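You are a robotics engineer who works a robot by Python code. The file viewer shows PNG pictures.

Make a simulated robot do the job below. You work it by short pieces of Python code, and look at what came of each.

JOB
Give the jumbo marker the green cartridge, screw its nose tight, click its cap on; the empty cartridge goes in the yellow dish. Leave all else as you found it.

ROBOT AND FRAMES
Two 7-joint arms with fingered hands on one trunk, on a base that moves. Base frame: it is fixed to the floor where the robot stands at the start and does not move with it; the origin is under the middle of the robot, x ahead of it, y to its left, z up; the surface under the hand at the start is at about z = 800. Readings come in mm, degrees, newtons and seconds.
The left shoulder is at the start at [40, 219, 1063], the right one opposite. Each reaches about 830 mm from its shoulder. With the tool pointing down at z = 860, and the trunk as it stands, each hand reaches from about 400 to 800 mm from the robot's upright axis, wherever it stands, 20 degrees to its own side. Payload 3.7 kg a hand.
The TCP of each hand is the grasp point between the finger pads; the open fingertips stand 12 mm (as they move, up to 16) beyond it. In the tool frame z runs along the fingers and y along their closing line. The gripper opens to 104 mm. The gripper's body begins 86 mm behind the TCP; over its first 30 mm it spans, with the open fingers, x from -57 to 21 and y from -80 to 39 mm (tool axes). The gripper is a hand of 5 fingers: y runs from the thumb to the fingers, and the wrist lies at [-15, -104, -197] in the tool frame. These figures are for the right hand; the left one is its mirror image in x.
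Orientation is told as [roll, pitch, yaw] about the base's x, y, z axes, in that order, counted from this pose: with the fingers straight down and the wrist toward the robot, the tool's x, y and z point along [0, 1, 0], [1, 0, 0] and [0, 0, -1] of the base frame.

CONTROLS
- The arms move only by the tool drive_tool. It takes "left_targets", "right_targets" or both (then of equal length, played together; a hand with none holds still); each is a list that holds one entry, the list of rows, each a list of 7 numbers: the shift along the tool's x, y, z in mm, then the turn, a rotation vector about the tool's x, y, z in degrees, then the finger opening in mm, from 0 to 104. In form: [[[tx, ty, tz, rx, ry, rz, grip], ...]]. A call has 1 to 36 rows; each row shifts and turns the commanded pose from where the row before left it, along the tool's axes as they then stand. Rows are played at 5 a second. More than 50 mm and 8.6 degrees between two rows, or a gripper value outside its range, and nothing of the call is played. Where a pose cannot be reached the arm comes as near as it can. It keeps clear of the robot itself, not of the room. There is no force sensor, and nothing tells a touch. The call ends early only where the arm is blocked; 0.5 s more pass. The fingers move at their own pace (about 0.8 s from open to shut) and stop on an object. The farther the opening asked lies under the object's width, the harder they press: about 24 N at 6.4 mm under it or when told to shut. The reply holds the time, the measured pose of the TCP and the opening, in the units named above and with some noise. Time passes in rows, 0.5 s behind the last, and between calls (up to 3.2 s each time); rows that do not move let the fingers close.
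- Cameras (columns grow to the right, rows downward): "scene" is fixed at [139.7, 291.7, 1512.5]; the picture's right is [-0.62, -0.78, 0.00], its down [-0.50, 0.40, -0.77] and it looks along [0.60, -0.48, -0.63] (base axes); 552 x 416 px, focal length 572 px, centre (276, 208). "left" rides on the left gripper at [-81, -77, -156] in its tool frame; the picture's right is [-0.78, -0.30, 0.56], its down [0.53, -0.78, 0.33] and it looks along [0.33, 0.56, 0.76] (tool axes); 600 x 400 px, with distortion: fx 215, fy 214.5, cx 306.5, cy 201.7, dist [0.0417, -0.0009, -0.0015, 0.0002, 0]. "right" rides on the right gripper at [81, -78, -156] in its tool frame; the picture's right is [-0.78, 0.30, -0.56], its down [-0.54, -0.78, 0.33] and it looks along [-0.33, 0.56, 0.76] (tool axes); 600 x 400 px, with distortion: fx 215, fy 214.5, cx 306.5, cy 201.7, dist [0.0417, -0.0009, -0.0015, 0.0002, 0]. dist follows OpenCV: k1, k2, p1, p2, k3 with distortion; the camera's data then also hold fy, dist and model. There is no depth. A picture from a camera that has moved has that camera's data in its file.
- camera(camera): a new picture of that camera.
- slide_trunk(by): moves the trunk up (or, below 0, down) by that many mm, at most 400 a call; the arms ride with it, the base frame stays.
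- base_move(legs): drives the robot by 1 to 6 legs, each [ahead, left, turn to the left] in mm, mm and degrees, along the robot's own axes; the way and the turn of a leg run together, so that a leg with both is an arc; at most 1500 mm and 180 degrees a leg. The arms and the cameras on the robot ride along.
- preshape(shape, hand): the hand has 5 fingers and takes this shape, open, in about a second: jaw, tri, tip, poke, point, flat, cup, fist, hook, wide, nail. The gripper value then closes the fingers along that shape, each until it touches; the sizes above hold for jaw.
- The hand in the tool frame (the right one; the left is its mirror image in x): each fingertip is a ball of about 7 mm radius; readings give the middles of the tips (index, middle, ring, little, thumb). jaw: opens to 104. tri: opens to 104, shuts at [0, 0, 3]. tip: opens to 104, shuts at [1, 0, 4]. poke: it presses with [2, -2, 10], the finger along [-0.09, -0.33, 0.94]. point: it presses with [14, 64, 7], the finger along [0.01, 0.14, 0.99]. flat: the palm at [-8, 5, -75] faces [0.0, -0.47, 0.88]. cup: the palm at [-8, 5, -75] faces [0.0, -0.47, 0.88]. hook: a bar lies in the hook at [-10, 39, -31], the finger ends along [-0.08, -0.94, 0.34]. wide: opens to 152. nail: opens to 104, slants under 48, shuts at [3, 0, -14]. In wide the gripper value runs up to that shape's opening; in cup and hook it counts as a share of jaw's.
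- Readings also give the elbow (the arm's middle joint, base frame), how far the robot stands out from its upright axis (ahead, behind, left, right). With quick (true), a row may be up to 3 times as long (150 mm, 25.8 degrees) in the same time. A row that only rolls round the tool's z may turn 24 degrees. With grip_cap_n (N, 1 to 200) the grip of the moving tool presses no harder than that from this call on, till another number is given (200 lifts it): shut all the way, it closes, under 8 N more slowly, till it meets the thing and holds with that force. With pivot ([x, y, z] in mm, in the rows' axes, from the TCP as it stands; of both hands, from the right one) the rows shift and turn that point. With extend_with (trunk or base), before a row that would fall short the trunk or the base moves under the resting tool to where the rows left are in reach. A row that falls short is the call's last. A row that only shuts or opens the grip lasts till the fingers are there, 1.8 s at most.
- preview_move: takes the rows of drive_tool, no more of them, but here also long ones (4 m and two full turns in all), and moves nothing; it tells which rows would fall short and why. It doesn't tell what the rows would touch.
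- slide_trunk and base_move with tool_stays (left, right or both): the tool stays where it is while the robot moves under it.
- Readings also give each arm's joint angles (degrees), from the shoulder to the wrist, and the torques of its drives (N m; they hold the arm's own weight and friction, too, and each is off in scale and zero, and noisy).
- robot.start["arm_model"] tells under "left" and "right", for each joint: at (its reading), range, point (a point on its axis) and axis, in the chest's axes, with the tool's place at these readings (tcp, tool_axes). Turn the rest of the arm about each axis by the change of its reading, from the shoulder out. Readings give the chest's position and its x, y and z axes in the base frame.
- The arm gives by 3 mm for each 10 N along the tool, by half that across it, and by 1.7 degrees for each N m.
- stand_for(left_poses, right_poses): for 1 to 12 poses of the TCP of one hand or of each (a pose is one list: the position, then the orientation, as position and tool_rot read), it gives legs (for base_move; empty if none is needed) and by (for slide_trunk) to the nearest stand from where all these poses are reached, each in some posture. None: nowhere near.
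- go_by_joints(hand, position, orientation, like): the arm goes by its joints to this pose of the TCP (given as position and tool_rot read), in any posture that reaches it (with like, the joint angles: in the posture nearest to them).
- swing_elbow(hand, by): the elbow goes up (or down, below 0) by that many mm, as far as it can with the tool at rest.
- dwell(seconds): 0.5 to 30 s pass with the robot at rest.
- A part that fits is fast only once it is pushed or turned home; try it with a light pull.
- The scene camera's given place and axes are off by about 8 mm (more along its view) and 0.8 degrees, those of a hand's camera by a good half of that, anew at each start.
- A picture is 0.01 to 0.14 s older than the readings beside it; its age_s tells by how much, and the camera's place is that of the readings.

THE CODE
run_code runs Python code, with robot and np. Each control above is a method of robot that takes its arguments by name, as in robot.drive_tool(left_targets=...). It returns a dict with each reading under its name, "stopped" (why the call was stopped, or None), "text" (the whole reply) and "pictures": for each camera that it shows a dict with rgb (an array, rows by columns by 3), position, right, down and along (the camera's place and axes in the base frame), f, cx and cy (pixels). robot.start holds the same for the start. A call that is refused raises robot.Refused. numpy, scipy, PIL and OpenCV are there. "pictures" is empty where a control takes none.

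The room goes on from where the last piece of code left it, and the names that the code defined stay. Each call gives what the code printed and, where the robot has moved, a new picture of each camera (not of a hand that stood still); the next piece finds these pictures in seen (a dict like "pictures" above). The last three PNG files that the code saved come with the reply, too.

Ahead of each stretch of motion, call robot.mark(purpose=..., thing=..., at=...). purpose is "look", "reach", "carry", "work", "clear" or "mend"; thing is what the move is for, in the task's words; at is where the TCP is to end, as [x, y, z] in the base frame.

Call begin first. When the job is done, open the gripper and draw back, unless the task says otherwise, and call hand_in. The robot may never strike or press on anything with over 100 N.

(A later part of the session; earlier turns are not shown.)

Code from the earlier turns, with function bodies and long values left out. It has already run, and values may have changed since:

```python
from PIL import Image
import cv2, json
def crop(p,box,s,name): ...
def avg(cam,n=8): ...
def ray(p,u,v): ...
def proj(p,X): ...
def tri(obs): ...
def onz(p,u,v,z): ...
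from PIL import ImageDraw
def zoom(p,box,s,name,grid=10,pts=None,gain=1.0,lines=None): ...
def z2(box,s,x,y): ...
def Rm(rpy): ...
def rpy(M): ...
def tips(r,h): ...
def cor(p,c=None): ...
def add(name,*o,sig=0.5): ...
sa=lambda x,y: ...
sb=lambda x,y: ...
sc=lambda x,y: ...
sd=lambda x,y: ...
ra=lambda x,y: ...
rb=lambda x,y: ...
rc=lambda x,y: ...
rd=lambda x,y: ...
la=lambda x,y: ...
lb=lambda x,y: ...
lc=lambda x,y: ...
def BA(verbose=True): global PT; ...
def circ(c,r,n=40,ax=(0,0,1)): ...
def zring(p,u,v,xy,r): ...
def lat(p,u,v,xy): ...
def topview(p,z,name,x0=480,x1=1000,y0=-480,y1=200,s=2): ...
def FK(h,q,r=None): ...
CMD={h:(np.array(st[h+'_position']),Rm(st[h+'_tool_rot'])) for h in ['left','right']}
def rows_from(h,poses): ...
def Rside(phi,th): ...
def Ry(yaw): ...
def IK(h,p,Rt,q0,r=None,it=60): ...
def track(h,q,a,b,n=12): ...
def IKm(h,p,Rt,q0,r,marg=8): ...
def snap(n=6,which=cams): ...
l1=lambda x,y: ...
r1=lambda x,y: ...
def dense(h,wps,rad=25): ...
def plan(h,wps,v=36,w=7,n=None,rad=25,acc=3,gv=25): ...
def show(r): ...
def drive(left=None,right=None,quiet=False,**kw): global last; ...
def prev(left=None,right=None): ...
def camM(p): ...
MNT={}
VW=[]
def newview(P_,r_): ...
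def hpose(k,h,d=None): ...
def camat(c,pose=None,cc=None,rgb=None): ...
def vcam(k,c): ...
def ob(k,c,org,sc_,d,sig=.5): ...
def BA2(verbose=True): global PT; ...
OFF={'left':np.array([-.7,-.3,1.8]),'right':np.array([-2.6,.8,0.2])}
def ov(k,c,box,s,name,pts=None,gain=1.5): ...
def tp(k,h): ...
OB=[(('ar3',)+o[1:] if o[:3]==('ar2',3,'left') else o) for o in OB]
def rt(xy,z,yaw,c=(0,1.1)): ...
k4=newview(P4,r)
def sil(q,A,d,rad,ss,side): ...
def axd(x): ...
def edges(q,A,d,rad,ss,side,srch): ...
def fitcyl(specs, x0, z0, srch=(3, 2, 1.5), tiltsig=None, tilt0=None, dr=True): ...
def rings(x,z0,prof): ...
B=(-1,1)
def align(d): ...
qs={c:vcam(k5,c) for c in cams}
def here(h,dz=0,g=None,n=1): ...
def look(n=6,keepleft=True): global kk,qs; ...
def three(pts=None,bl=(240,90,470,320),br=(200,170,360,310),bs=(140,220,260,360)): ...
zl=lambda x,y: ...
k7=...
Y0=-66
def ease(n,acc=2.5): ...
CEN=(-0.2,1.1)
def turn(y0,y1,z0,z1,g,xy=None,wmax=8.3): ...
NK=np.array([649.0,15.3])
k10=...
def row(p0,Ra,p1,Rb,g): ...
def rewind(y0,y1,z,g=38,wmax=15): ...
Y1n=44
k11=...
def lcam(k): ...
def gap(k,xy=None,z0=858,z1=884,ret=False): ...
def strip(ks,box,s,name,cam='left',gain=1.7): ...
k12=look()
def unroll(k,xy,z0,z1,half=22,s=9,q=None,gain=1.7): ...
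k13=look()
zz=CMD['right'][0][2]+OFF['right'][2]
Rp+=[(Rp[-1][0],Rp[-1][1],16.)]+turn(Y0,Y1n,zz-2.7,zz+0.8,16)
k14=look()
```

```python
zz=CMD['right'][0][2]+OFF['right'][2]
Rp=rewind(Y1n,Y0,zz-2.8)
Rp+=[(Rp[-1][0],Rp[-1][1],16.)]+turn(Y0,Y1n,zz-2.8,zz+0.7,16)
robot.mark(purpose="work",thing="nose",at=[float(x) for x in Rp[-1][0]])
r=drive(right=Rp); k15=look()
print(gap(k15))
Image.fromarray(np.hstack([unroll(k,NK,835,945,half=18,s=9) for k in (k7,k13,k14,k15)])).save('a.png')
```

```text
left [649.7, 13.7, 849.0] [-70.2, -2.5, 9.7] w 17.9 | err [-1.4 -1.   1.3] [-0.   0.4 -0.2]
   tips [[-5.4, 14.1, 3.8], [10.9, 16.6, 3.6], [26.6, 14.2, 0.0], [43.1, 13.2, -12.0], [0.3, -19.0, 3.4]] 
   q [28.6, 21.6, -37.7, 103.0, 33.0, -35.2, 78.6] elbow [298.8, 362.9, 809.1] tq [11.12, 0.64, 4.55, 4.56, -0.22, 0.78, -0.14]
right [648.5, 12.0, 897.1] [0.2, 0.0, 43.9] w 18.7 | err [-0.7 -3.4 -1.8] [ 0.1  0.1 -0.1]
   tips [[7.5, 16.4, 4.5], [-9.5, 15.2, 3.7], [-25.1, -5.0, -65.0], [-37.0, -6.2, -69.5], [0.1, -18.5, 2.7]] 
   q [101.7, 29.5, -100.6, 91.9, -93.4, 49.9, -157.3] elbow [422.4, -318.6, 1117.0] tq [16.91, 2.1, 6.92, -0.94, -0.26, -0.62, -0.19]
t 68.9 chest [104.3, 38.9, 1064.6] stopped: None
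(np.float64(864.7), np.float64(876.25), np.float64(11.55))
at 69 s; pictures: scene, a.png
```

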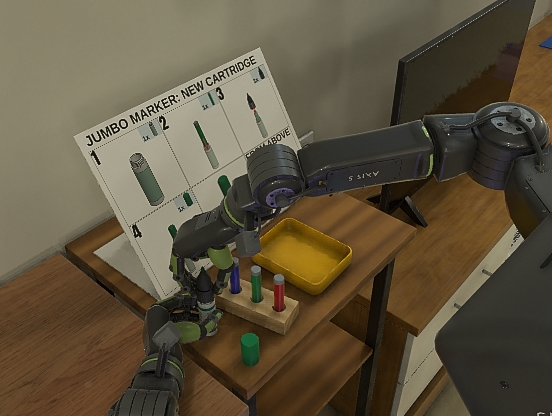

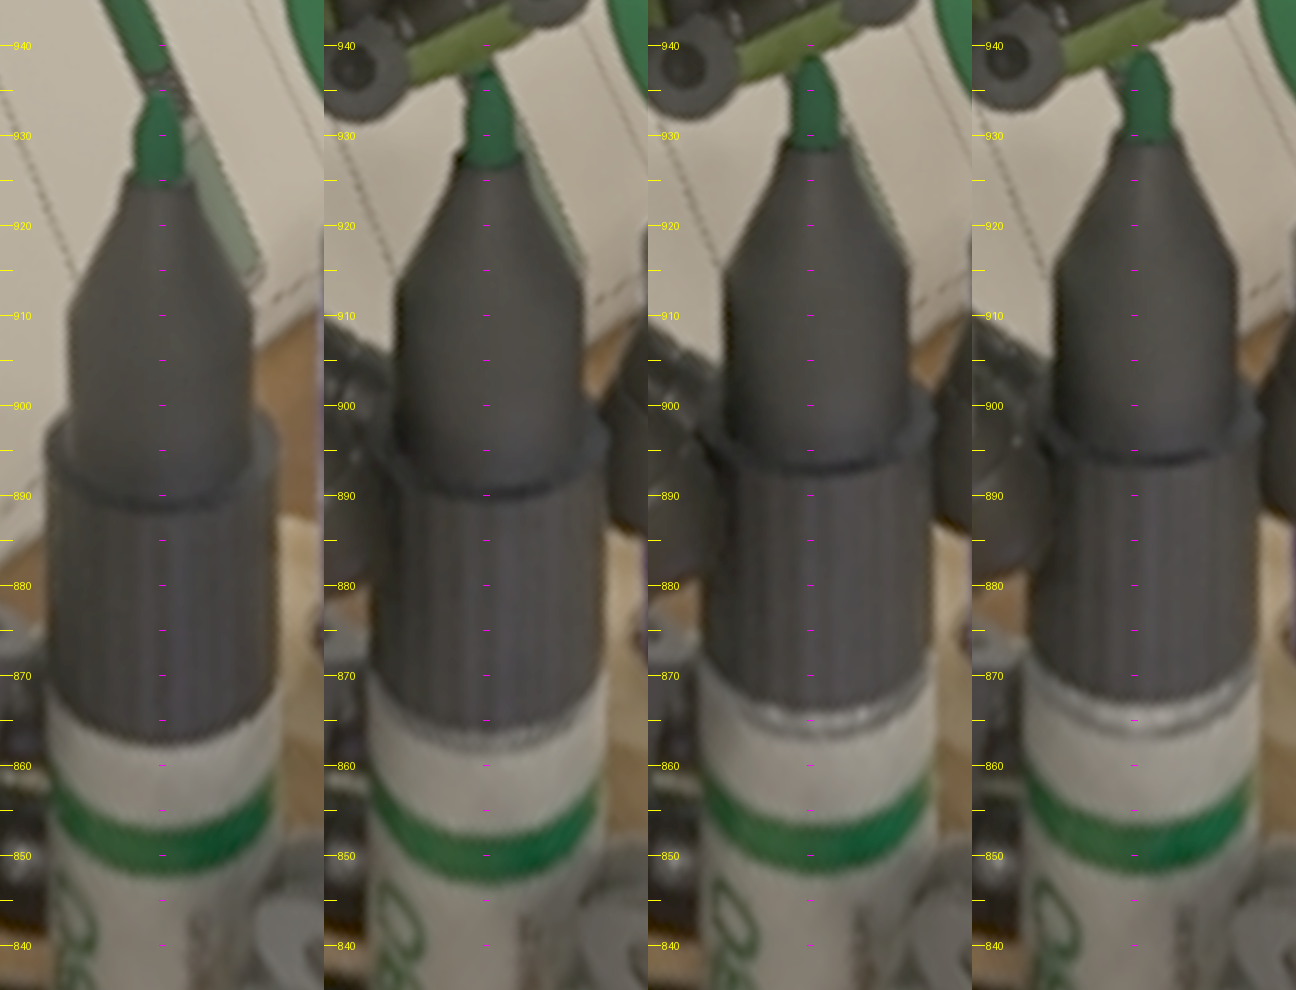

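```python
zz=CMD['right'][0][2]+OFF['right'][2]
Rp=rewind(Y1n,Y0,zz-2.8)
Rp+=[(Rp[-1][0],Rp[-1][1],16.)]+turn(Y0,Y1n,zz-2.8,zz+0.7,16)
robot.mark(purpose="work",thing="nose",at=[float(x) for x in Rp[-1][0]])
r=drive(right=Rp); k16=look()
print(gap(k16))
Image.fromarray(np.hstack([unroll(k,NK,835,945,half=18,s=9) for k in (k7,k14,k15,k16)])).save('a.png')
```

```text
left [649.8, 13.9, 849.3] [-70.2, -2.5, 9.8] w 18.8 | err [-1.3 -0.8  1.6] [-0.   0.4 -0.1]
   tips [[-6.6, 13.9, 3.0], [10.4, 16.3, 3.0], [27.6, 13.2, -0.1], [43.1, 13.2, -12.0], [0.3, -19.0, 3.4]] 
   q [28.8, 21.6, -37.6, 103.2, 33.0, -35.6, 78.7] elbow [303.1, 366.1, 807.1] tq [10.95, 1.01, 3.98, 4.46, -0.04, 0.64, -0.21]
right [649.8, 11.7, 897.7] [0.1, 0.1, 43.7] w 17.0 | err [ 0.6 -3.7 -1.9] [ 0.   0.1 -0.3]
   tips [[10.5, 16.7, 5.6], [-8.6, 13.9, 3.2], [-25.0, -3.8, -64.9], [-37.0, -6.2, -69.5], [0.1, -17.2, 3.0]] 
   q [103.0, 29.2, -102.0, 91.4, -92.1, 49.2, -157.6] elbow [423.3, -314.3, 1125.0] tq [17.5, 1.82, 7.39, -1.02, -0.42, -0.79, -0.12]
t 76.6 chest [104.1, 38.6, 1060.1] stopped: None
(np.float64(864.5), np.float64(876.65), np.float64(12.15))
at 77 s; pictures: scene, a.png
```

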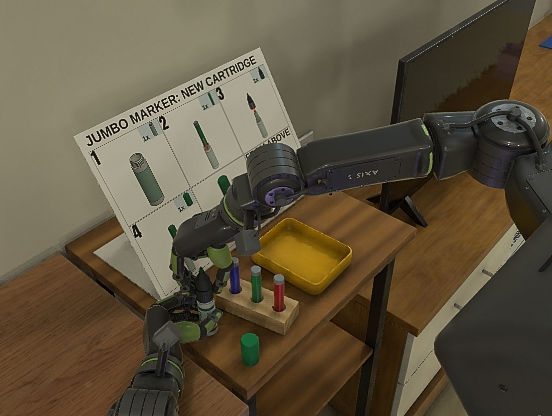

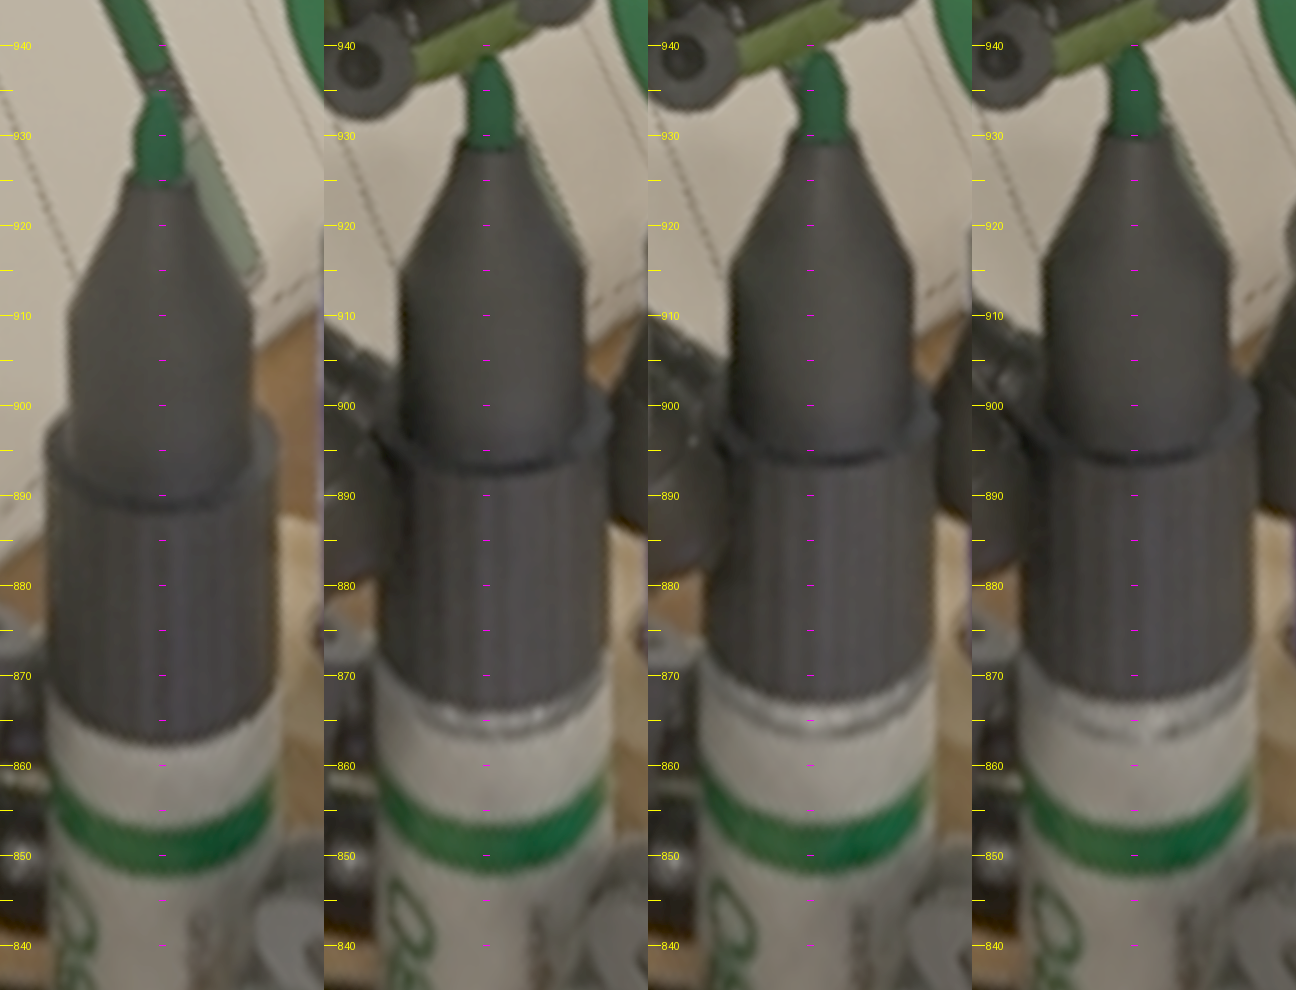

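```python
robot.mark(purpose="work",thing="nose",at=[float(x) for x in CMD['right'][0]+[0,0,5]])
r=drive(right=here('right',1.5)+here('right',3.5)+here('right',5)); k17=look()
print(gap(k17,z1=892))
Image.fromarray(np.hstack([unroll(k,NK,835,950,half=18,s=9) for k in (k7,k16,k17)])).save('a.png')
```

```text
left [650.7, 12.6, 851.5] [-70.4, -2.8, 9.6] w 18.8 | err [-0.4 -2.1  3.8] [-0.2  0.  -0.3]
   tips [[-6.6, 13.9, 3.0], [10.4, 16.3, 3.0], [26.4, 14.1, 0.0], [43.1, 13.2, -12.0], [0.3, -19.0, 3.4]] 
   q [28.9, 21.6, -37.6, 103.4, 33.0, -35.6, 78.8] elbow [303.1, 366.1, 807.1] tq [8.83, 2.11, 3.18, 2.71, -0.29, -0.42, -0.25]
right [648.8, 10.3, 901.9] [0.1, 0.1, 43.6] w 18.7 | err [-0.4 -5.1 -2.7] [ 0.   0.1 -0.4]
   tips [[10.2, 16.4, 3.9], [-8.6, 13.9, 3.2], [-25.0, -3.8, -64.9], [-37.0, -6.2, -69.5], [0.1, -17.2, 3.0]] 
   q [103.4, 29.4, -101.7, 91.7, -91.8, 49.7, -157.5] elbow [421.7, -316.7, 1124.4] tq [19.98, 1.89, 9.02, -1.43, -0.21, -1.08, -0.08]
t 77.7 chest [104.1, 38.7, 1060.1] stopped: None
(np.float64(864.75), np.float64(876.85), np.float64(12.1))
at 78 s; pictures: scene, right, a.png
```

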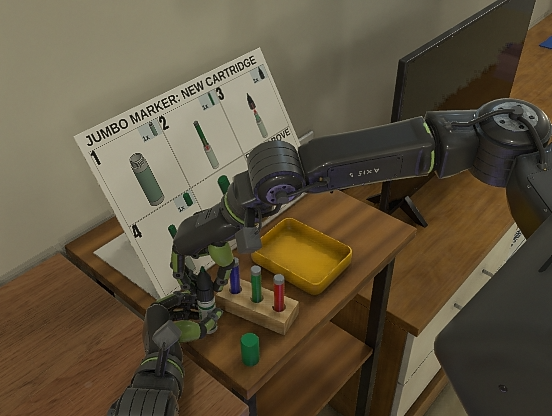

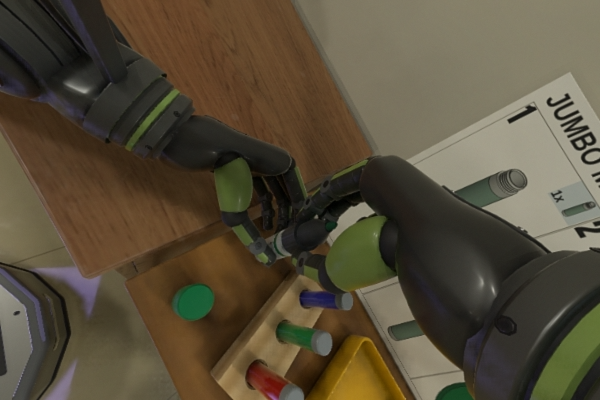

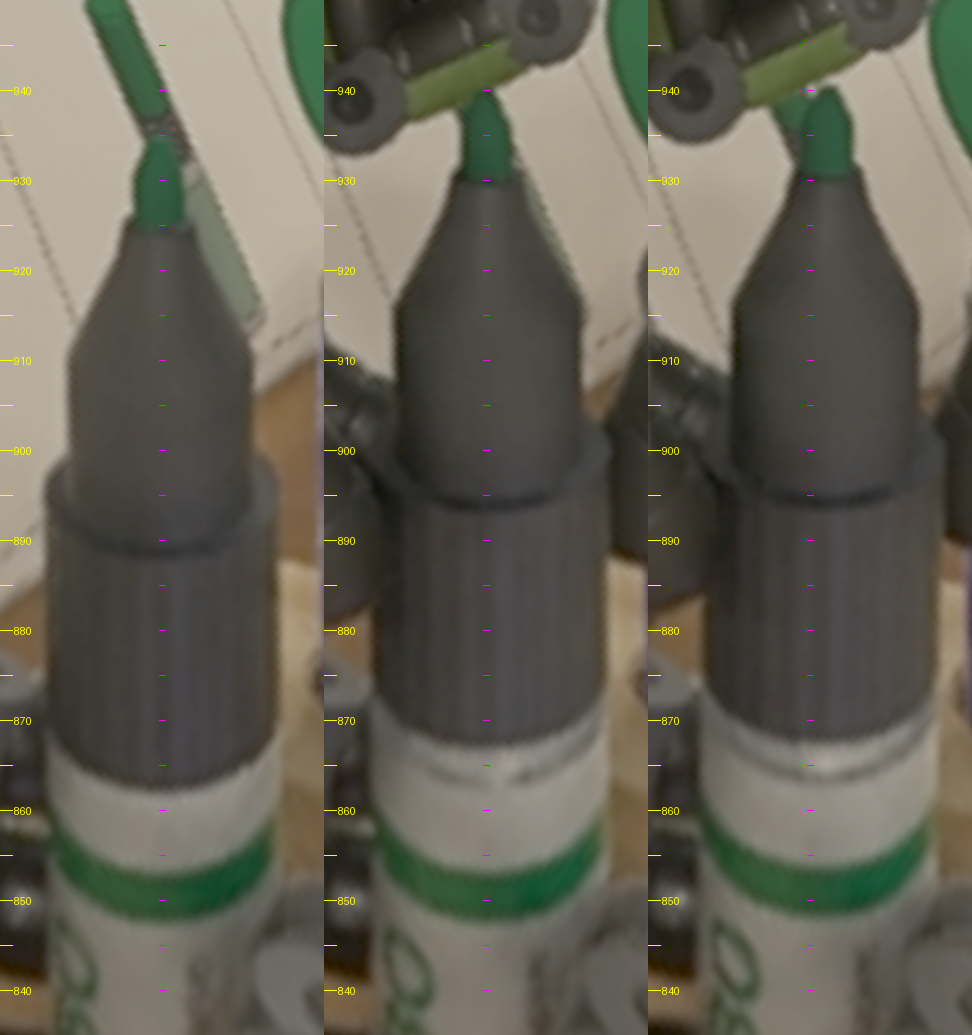

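```python
zz=CMD['right'][0][2]+OFF['right'][2]-5
pre=here('right',-4)+here('right',-7.5)
sv=CMD['right']; CMD['right']=(pre[-1][0],pre[-1][1]); Rp=pre+rewind(Y1n,Y0,zz-2.8); CMD['right']=sv
Rp+=[(Rp[-1][0],Rp[-1][1],16.)]+turn(Y0,Y1n,zz-2.8,zz+1.7,16)
robot.mark(purpose="work",thing="nose",at=[float(x) for x in Rp[-1][0]])
r=drive(right=Rp); k18=look()
print(gap(k18,z1=892))
Image.fromarray(np.hstack([unroll(k,NK,835,950,half=18,s=9) for k in (k7,k15,k16,k18)])).save('a.png')
```

```text
left [651.0, 11.7, 850.2] [-70.2, -2.7, 9.7] w 18.4 | err [-0.1 -3.   2.5] [ 0.   0.2 -0.2]
   tips [[-6.4, 15.5, 4.3], [10.0, 17.4, 4.3], [26.4, 14.1, 0.0], [43.1, 13.2, -12.0], [0.3, -19.0, 3.4]] 
   q [28.8, 21.6, -37.6, 103.2, 33.0, -35.5, 78.7] elbow [303.1, 366.1, 807.1] tq [10.54, 2.09, 4.43, 3.32, -0.22, 0.36, -0.19]
right [650.8, 9.8, 896.7] [0.2, 0.2, 44.1] w 19.5 | err [ 1.6 -5.6 -4.6] [0.  0.3 0.1]
   tips [[9.0, 16.7, 3.8], [-8.6, 15.5, 3.2], [-26.2, -3.9, -66.5], [-37.0, -6.2, -69.5], [0.1, -17.2, 3.0]] 
   q [102.5, 29.6, -101.2, 91.6, -92.2, 49.8, -158.1] elbow [424.7, -317.0, 1119.9] tq [17.45, 2.39, 7.31, -1.23, -0.29, -0.63, -0.18]
t 85.8 chest [104.1, 38.6, 1060.6] stopped: None
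(np.float64(865.55), np.float64(878.55), np.float64(13.0))
at 86 s; pictures: scene, right, a.png
```

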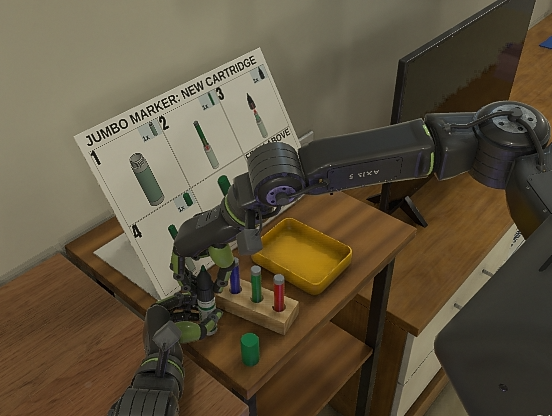

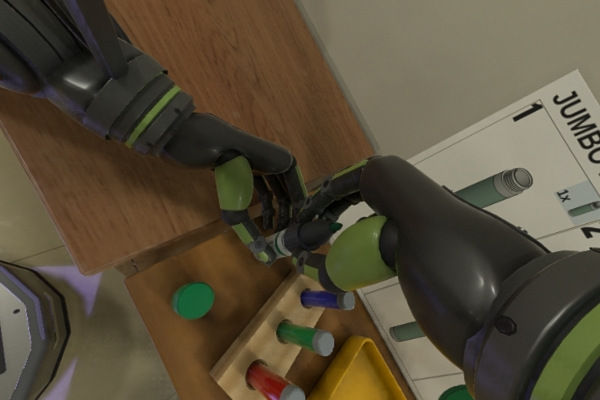

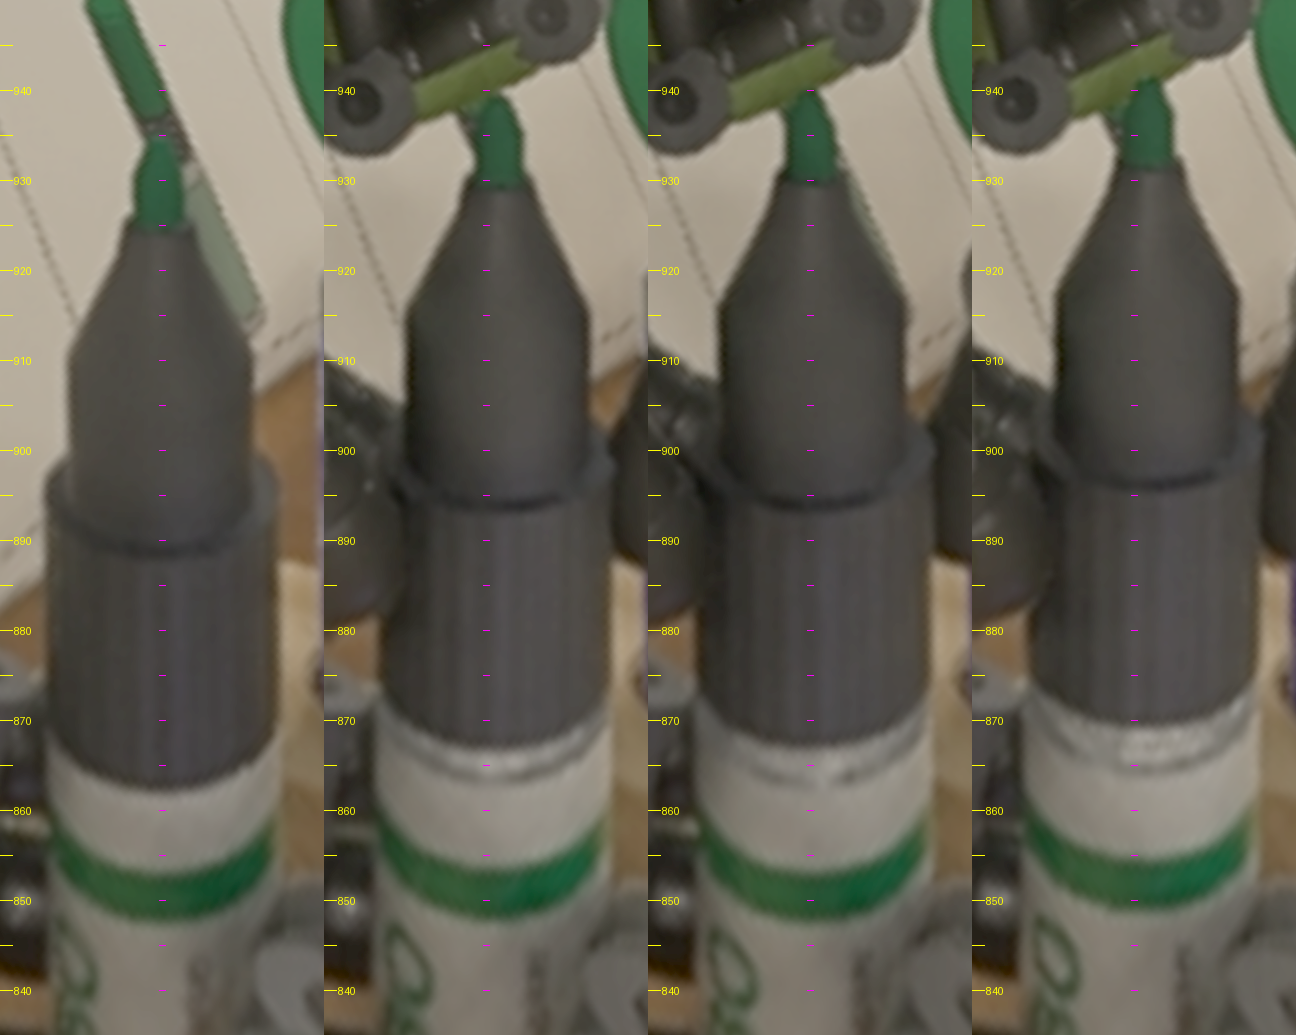

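```python
for h in ['right','left']:
    D=[]
    for k,v in enumerate(VW):
        r_=v['r']
        if 'chest axes' not in r_: continue
        f=FK(h,r_[h+'_joint angles'],r_)[0]; pr=np.array(r_[h+'_position']); pc_=v['P'][h]['position']-Rm(r_[h+'_tool_rot'])@MNT[h][0]
        print(h,k,pr,(pc_-pr).round(1),(f-pr).round(1))
xb=fitcyl([(qs['left'],13,856,872,B),(qs['left'],10.4,903,914,B),(qs['left'],13,882,900,(1,)),(qs['scene'],13,856,872,B),(qs['scene'],10.4,905,914,B),(qs['right'],13,856,872,B)],[650,12,0,0],885,dr=False)
```

```text
right 0 [ 523.  -172.9 1026.7] [ 0.7  2.2 -1.6] [-1.9  0.2  1.6]
right 2 [651.6  15.9 985.5] [-1.1  1.5  0.1] [-1.4  0.4  2.2]
right 3 [651.7  15.5 985.6] [-1.1  1.5 -0. ] [-1.5  0.1  1.9]
right 4 [653.   15.1 925.6] [1.4 0.9 0.8] [-2.  -1.3  1.9]
right 5 [649.6  13.4 926.1] [0.8 1.2 1.3] [-1.3 -0.7  1.9]
right 6 [650.6  12.7 942.1] [-0.3  2.6 -0.2] [-2.2  0.5  0.9]
right 7 [562.4  -5.  841.2] [ 1.5  1.7 -0.3] [-0.8 -0.   1.4]
right 8 [562.1  -4.3 832.3] [-0.3  0.8  1.4] [-0.6 -0.8  1. ]
right 9 [649.   16.3 892.5] [ 0.1  1.6 -0.1] [-1.  -0.9  1.7]
right 10 [649.3  13.  891. ] [-0.5  3.3 -1. ] [-2.5 -0.3  2. ]
right 11 [648.3  14.8 895.1] [-1.   1.  -0.5] [-2.3 -1.6  0.9]
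right 12 [649.4  13.  894.6] [-1.2  1.8  0. ] [-2.4  0.4  2.1]
right 13 [647.9  13.  896.4] [1.2 1.8 0.5] [-0.3 -0.   2.5]
right 14 [647.8  12.7 896.6] [ 0.2  1.2 -1. ] [-1.1 -0.1  1.1]
right 15 [648.5  12.  897.1] [-0.9  2.1 -0.4] [-1.9 -0.9  3. ]
right 16 [649.8  11.7 897.7] [ 0.2  2.4 -0.5] [-1.3 -1.8  0.7]
right 17 [648.8  10.3 901.9] [ 0.2  2.  -1.6] [-1.8 -0.7  1. ]
right 18 [650.8   9.8 896.7] [-2.8  1.5  2. ] [-3.5 -1.5  2.4]
left 0 [459.7 204.8 975.5] [-2.4  0.2  0.1] [-3.4 -0.2  1.3]
left 2 [642.1  79.8 872.9] [-0.4  0.1  0.6] [-0.4 -0.3  2.4]
left 3 [652.9  19.4 849.8] [-1.2 -2.   0.3] [-1.5 -1.6  1.9]
left 4 [652.5  19.6 849.8] [-1.3 -2.1  0.3] [-1.9 -1.4  2.3]
left 5 [650.8  13.4 848.9] [-1.7  0.4  0.6] [-2.6  0.4  1.9]
left 6 [650.7  13.2 848.9] [-1.7  0.3  0.6] [-2.6  0.6  2.1]
left 7 [650.7  13.3 849. ] [-1.8  0.2  0.6] [-2.1  0.9  1.8]
left 8 [650.7  13.3 849. ] [-1.8  0.3  0.6] [-2.2  0.9  1.7]
left 9 [650.9  13.5 848.9] [-1.9  0.3  0.8] [-2.5  0.4  3.4]
left 10 [651.3  13.  849. ] [-2.1  0.1  0.5] [-2.7  0.4  2.7]
left 11 [649.   13.7 849.5] [-0.5 -0.5 -0.5] [-0.4 -1.1  1.5]
left 12 [649.8  12.5 849.3] [-1.6  0.4  0.1] [-1.4  0.6  3.2]
left 13 [649.7  12.5 849. ] [-1.   0.9  0.3] [-1.5  1.   2.9]
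left 14 [650.1  12.8 848.8] [-0.8  0.8  0.4] [-1.3  0.9  3.5]
left 15 [649.7  13.7 849. ] [ 0.4 -1.5  0.1] [-1.6 -1.4  3.2]
left 16 [649.8  13.9 849.3] [ 0.5 -1.4  0.1] [-1.6 -1.7  0.7]
left 17 [650.7  12.6 851.5] [-1.  -0.2  0.3] [-2.9 -0.9  0.8]
left 18 [651.   11.7 850.2] [-2.1  1.  -0.9] [-2.7  0.5  0.7]
axis at z 885 [647.76  13.41] tilt deg [-0.65 -0.63] dr -0.0 [('l', -1, 10, -0.12, 0.38), ('l', 1, 11, 0.08, 0.64), ('l', -1, 8, -0.14, 0.09), ('l', 1, 8, 0.01, 0.14), ('l', 1, 13, 0.11, 0.23), ('s', -1, 10, -0.11, 0.53), ('s', 1, 11, -0.11, 0.5), ('s', -1, 7, 0.45, 0.3), ('s', 1, 7, -1.14, 0.58), ('r', -1, 11, 0.07, 0.19), ('r', 1, 11, 0.08, 0.56)]
at 86 s; pictures: none, as the robot has not moved
```

```python
BIAS={'right':(np.array([0,1.7,-.1]),np.array([-1.6,-.5,1.6]),np.array([0,.85,0])),'left':(np.array([-1.2,-.1,.3]),np.array([-1.9,-.1,2.2]),np.array([-.6,0,.9]))}
def est(h,k=None):
    v=VW[kk if k is None else k]; r_=v['r']; pr=np.array(r_[h+'_position']); b=BIAS[h]
    f=FK(h,r_[h+'_joint angles'],r_)[0]-b[1]; pc_=v['P'][h]['position']-Rm(r_[h+'_tool_rot'])@MNT[h][0]-b[0]
    return (pr+f+pc_)/3+b[2]
def sync(h='right',a=1.0):
    e=est(h); d=e-(CMD[h][0]+OFF[h]); CMD[h]=(CMD[h][0]+OFF[h]+a*d,CMD[h][1]); OFF[h]=np.zeros(3); print('sync',h,e.round(1),'was off by',d.round(1))
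sync()
zz=CMD['right'][0][2]
NK=np.array([649.0,15.0])
p1,_=rt(NK,zz,Y1n,CEN)
pre=[((CMD['right'][0]+p1)/2,Ry(Y1n),16.),(p1,Ry(Y1n),16.)]
sv=CMD['right']; CMD['right']=(pre[-1][0],pre[-1][1]); Rp=pre+rewind(Y1n,Y0,zz-0.5); CMD['right']=sv
Rp+=[(Rp[-1][0],Rp[-1][1],16.)]+turn(Y0,Y1n,zz-.5,zz+3,16)
robot.mark(purpose="work",thing="nose",at=[float(x) for x in Rp[-1][0]])
r=drive(right=Rp); k19=look(); print(est('right')-CMD['right'][0],est('left'))
print(gap(k19,z1=892))
Image.fromarray(np.hstack([unroll(k,NK,835,950,half=18,s=9) for k in (k7,k16,k18,k19)])).save('a.png')
```

```text
sync right [649.2  10.2 897.7] was off by [ 1.2 -4.4 -3.9]
left [649.5, 13.6, 849.1] [-70.2, -2.7, 9.7] w 19.6 | err [-1.6 -1.1  1.4] [ 0.   0.2 -0.2]
   tips [[-4.8, 13.9, 3.7], [11.1, 17.3, 3.0], [26.4, 14.1, 0.0], [43.1, 13.2, -12.0], [0.0, -17.7, 2.9]] 
   q [28.8, 21.7, -37.6, 103.3, 33.0, -35.5, 78.7] elbow [300.1, 366.5, 808.4] tq [10.56, 0.85, 3.5, 3.98, -0.02, 0.56, -0.14]
right [647.5, 14.8, 900.5] [-0.1, 0.0, 43.9] w 19.5 | err [-0.6  0.4 -0.2] [-0.1 -0.1 -0.1]
   tips [[9.5, 18.8, 3.6], [-8.1, 14.4, 3.8], [-25.5, -5.1, -65.2], [-37.8, -5.2, -70.2], [0.6, -15.4, 3.4]] 
   q [102.6, 29.0, -100.9, 91.8, -92.9, 50.1, -157.0] elbow [424.2, -313.4, 1121.2] tq [17.61, 1.23, 7.72, -0.83, -0.11, -1.17, -0.05]
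t 94.0 chest [104.2, 38.7, 1060.1] stopped: None
[-0.51290009  1.16539797 -1.21251741] [649.7982978   13.3291523  849.68290344]
(np.float64(863.25), np.float64(876.4), np.float64(13.15))
at 94 s; pictures: scene, right, a.png
```

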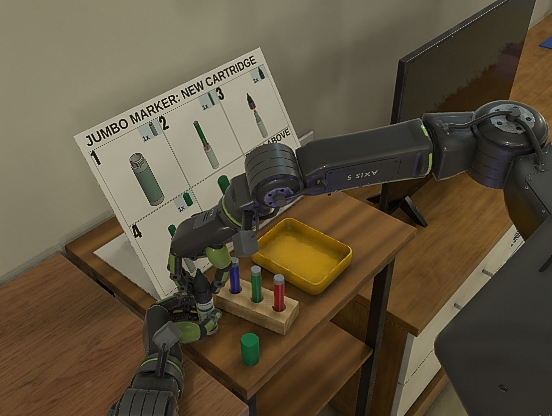

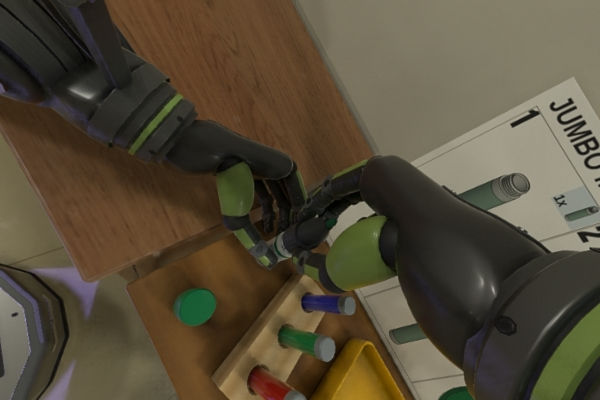

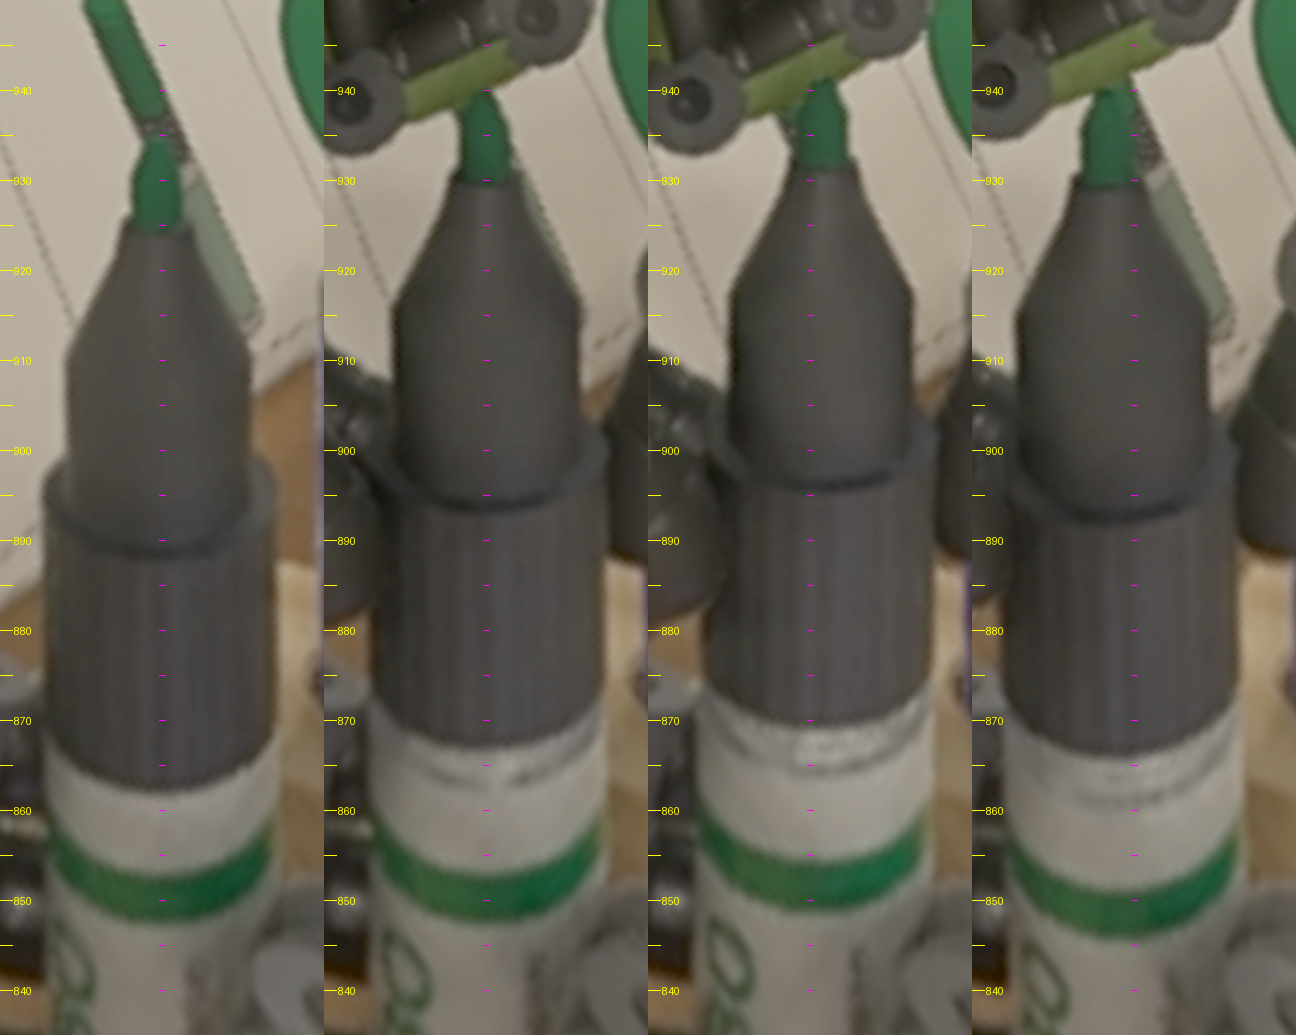

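```python
bp=np.array([PT[n] for n in ['ar2','ar3','ar4','x1','x2','nosetip','fBL','disc']]); c0=bp.mean(0); nB=np.linalg.svd(bp-c0)[2][2]; nB*=np.sign(nB[2])
eu=np.cross([0,0,1],nB); eu/=np.linalg.norm(eu); eu*=-np.sign(eu[1]); ev=np.cross(nB,eu); ev*=np.sign(ev[2])
def rect(q,u0,u1,v0,v1,s):
    U,V=np.meshgrid(np.arange(u0,u1,1/s),np.arange(v1,v0,-1/s)); X=PT['x1']+np.outer(U.ravel(),eu)+np.outer(V.ravel(),ev)
    uv=proj(q,X).astype(np.float32).reshape(*U.shape,2); return cv2.remap(q['rgb'],uv[...,0],uv[...,1],cv2.INTER_CUBIC)
Image.fromarray(np.hstack([rect(vcam(k,'right'),-100,-35,0,145,6) for k in (k4,k10,k18)]+[rect(vcam(k4,'right'),35,100,0,145,6)])).save('a.png')
zoom(qs['left'],(285,190,365,265),13,'b.png',gain=1.7)
zoom(qs['right'],(260,205,350,275),12,'c.png',gain=1.7)
```

```text
at 94 s; pictures: a.png, b.png, c.png
```

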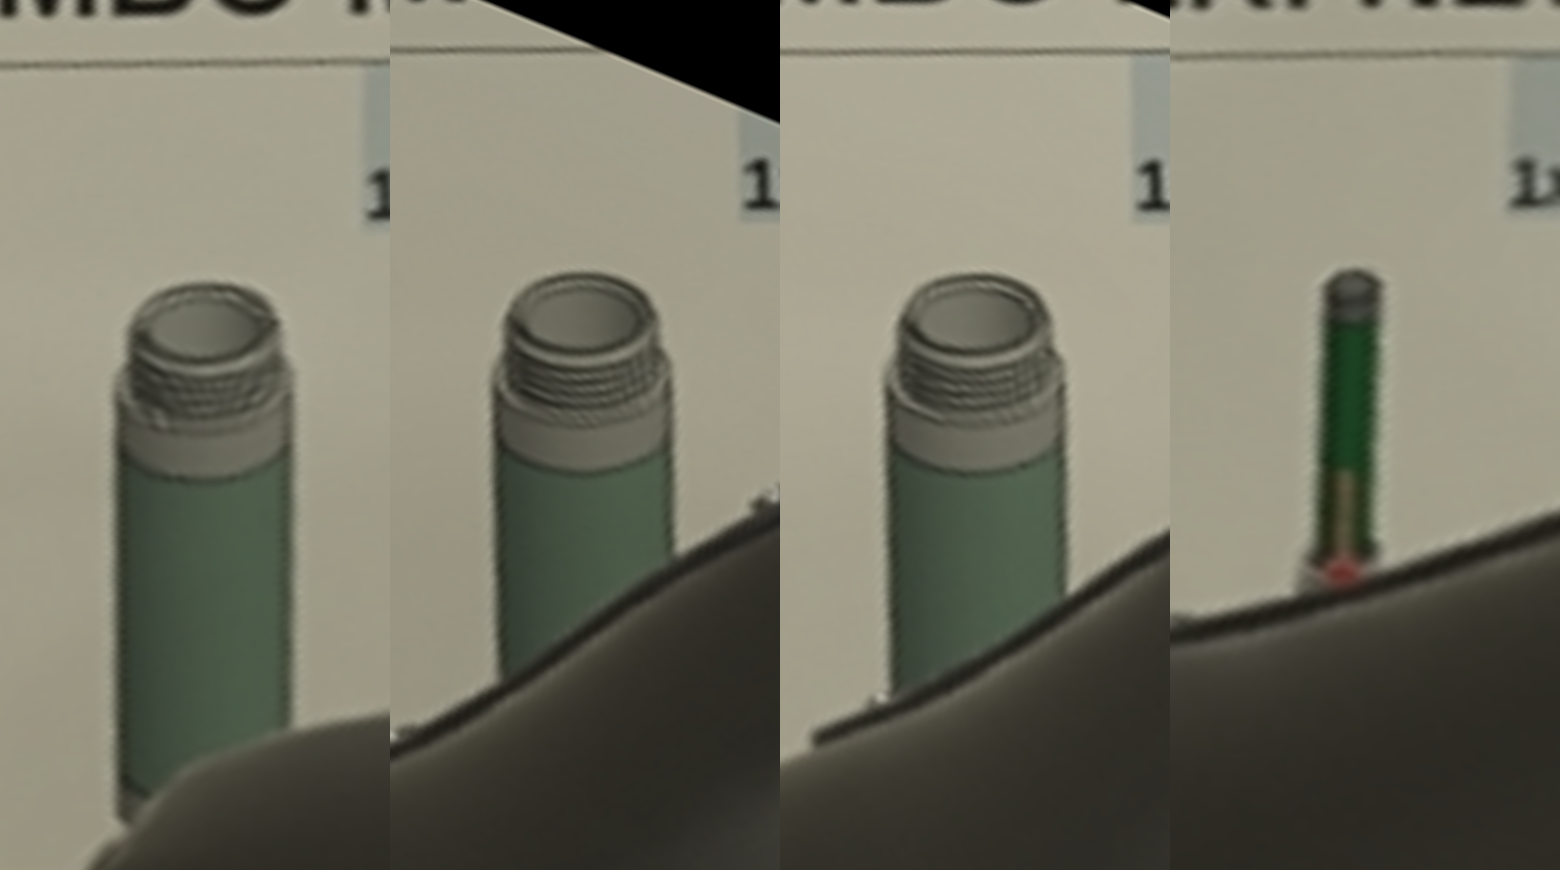

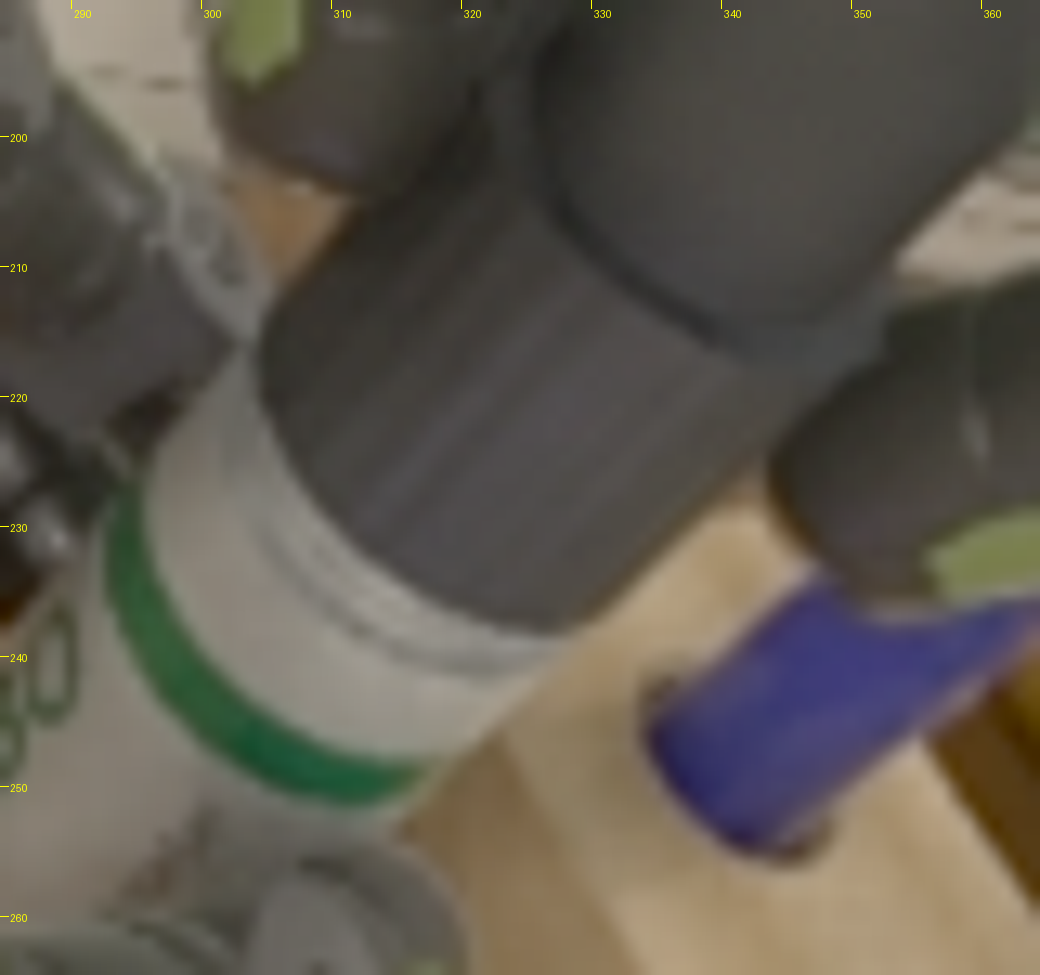

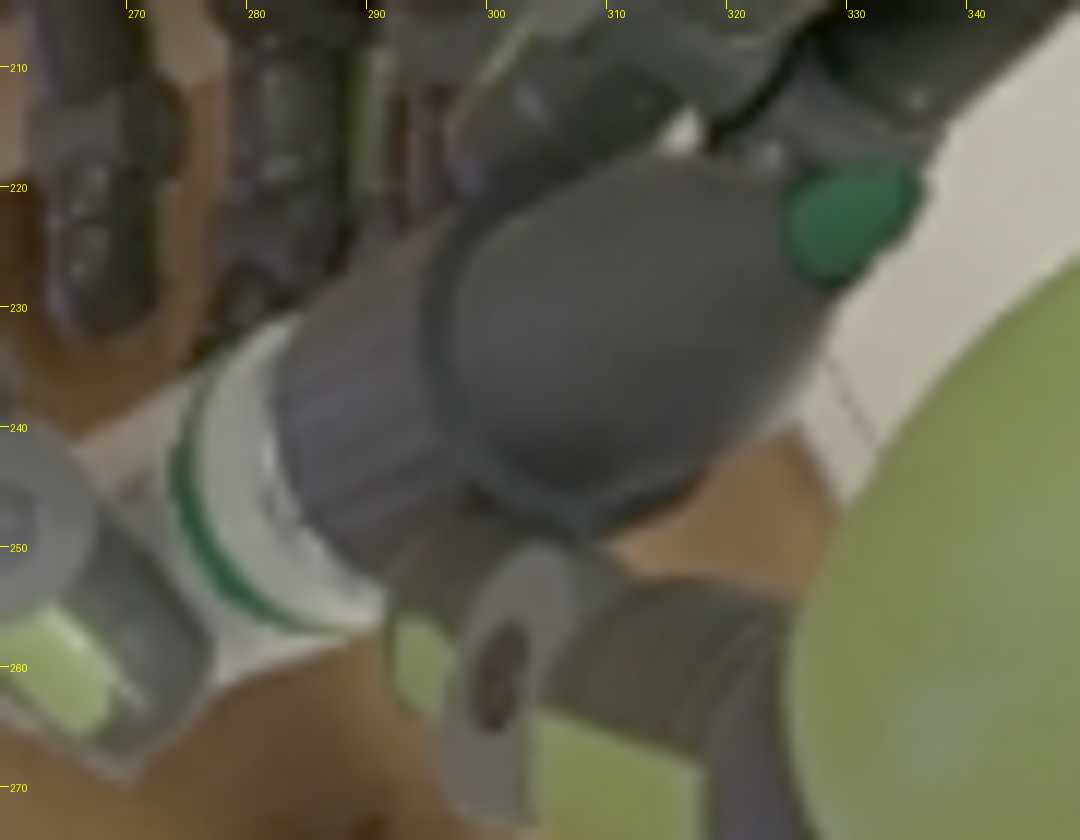

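```python
ob(6,'left',(240,90),5.5,{'ar4':(416,345),'ar2':(890,70),'blue':(797,668),'green':(966,872),'red':(1183,1112),'disc':(944,536)},sig=.6)
OB=[o for o in OB if o[:3]!=('disc',6,'left')]
ob(7,'left',(240,120),5.5,{'ar4':(416,178),'blue':(795,502),'disc':(943,368)},sig=.6)
ob(7,'right',(160,150),6,{'tFL':(432,637)},sig=.7)
ob(9,'right',(200,170),6,{},sig=.7)
ob(9,'left',(240,110),5.5,{'green':(966,762),'red':(1183,1002),'ar4':(416,234)},sig=.6)
BA2(False)
print({n:PT[n].round(1).tolist() for n in ['blue','green','red','ar4','captop']})
zoom(qs['scene'],(170,255,240,345),12,'a.png',gain=1.6)
zoom(qs['left'],(335,140,400,205),10,'b.png',gain=1.6)
```

```text
scene [ 7.28  3.21 -8.49  0.36 -0.04  0.46]
left [ 2.98  0.14  8.86 -0.01  0.22 -0.3 ]
right [-1.07  1.06  1.8  -0.65 -0.31 -0.26]
(0, 'left') [458.7 204.9 975.3] [ 0.15  0.03 -0.25 -0.02  0.03  0.01]
(0, 'right') [ 523.  -172.3 1025.6] [-0.36 -0.44 -0.37  0.   -0.    0.02]
(1, 'left') [559.4 245.6 974.3] [ 0.63  0.54 -0.11 -0.02 -0.01 -0.  ]
(1, 'right') [ 625.1 -131.6 1024.9] [ 0.05  0.03 -0.59 -0.01 -0.05 -0.01]
(2, 'left') [642.6  79.7 873.6] [ 0.67 -0.12  0.36  0.02  0.03  0.03]
(2, 'right') [651.1  16.9 985.1] [ 0.05  0.19 -0.42 -0.01  0.06 -0.02]
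(3, 'left') [652.6  18.2 850.5] [ 0.32 -0.09  0.53  0.03  0.06  0.03]
(3, 'right') [651.2  16.1 985.8] [ 0.02 -0.13  0.17 -0.01  0.02  0.  ]
(6, 'left') [649.5  13.7 849.6] [-0.39  0.35  0.32 -0.01 -0.05  0.01]
(6, 'right') [650.4  14.  942. ] [-0. -0. -0. -0.  0. -0.]
(7, 'left') [649.5  13.3 849.6] [-0.35 -0.09  0.22 -0.01  0.    0.  ]
(7, 'right') [562.9  -4.5 841.1] [-0.11 -0.33  0.02 -0.    0.    0.01]
(9, 'left') [649.6  13.8 849.4] [-0.47  0.12  0.13  0.   -0.01 -0.01]
(9, 'right') [649.   17.1 892.5] [ 0.  0. -0. -0. -0.  0.]
{'blue': [669.3, -53.1, 895.0], 'green': [632.2, -68.6, 895.1], 'red': [595.4, -84.0, 895.7], 'ar4': [788.8, -23.8, 865.1], 'captop': [652.5, 17.0, 941.9]}
at 94 s; pictures: a.png, b.png
```

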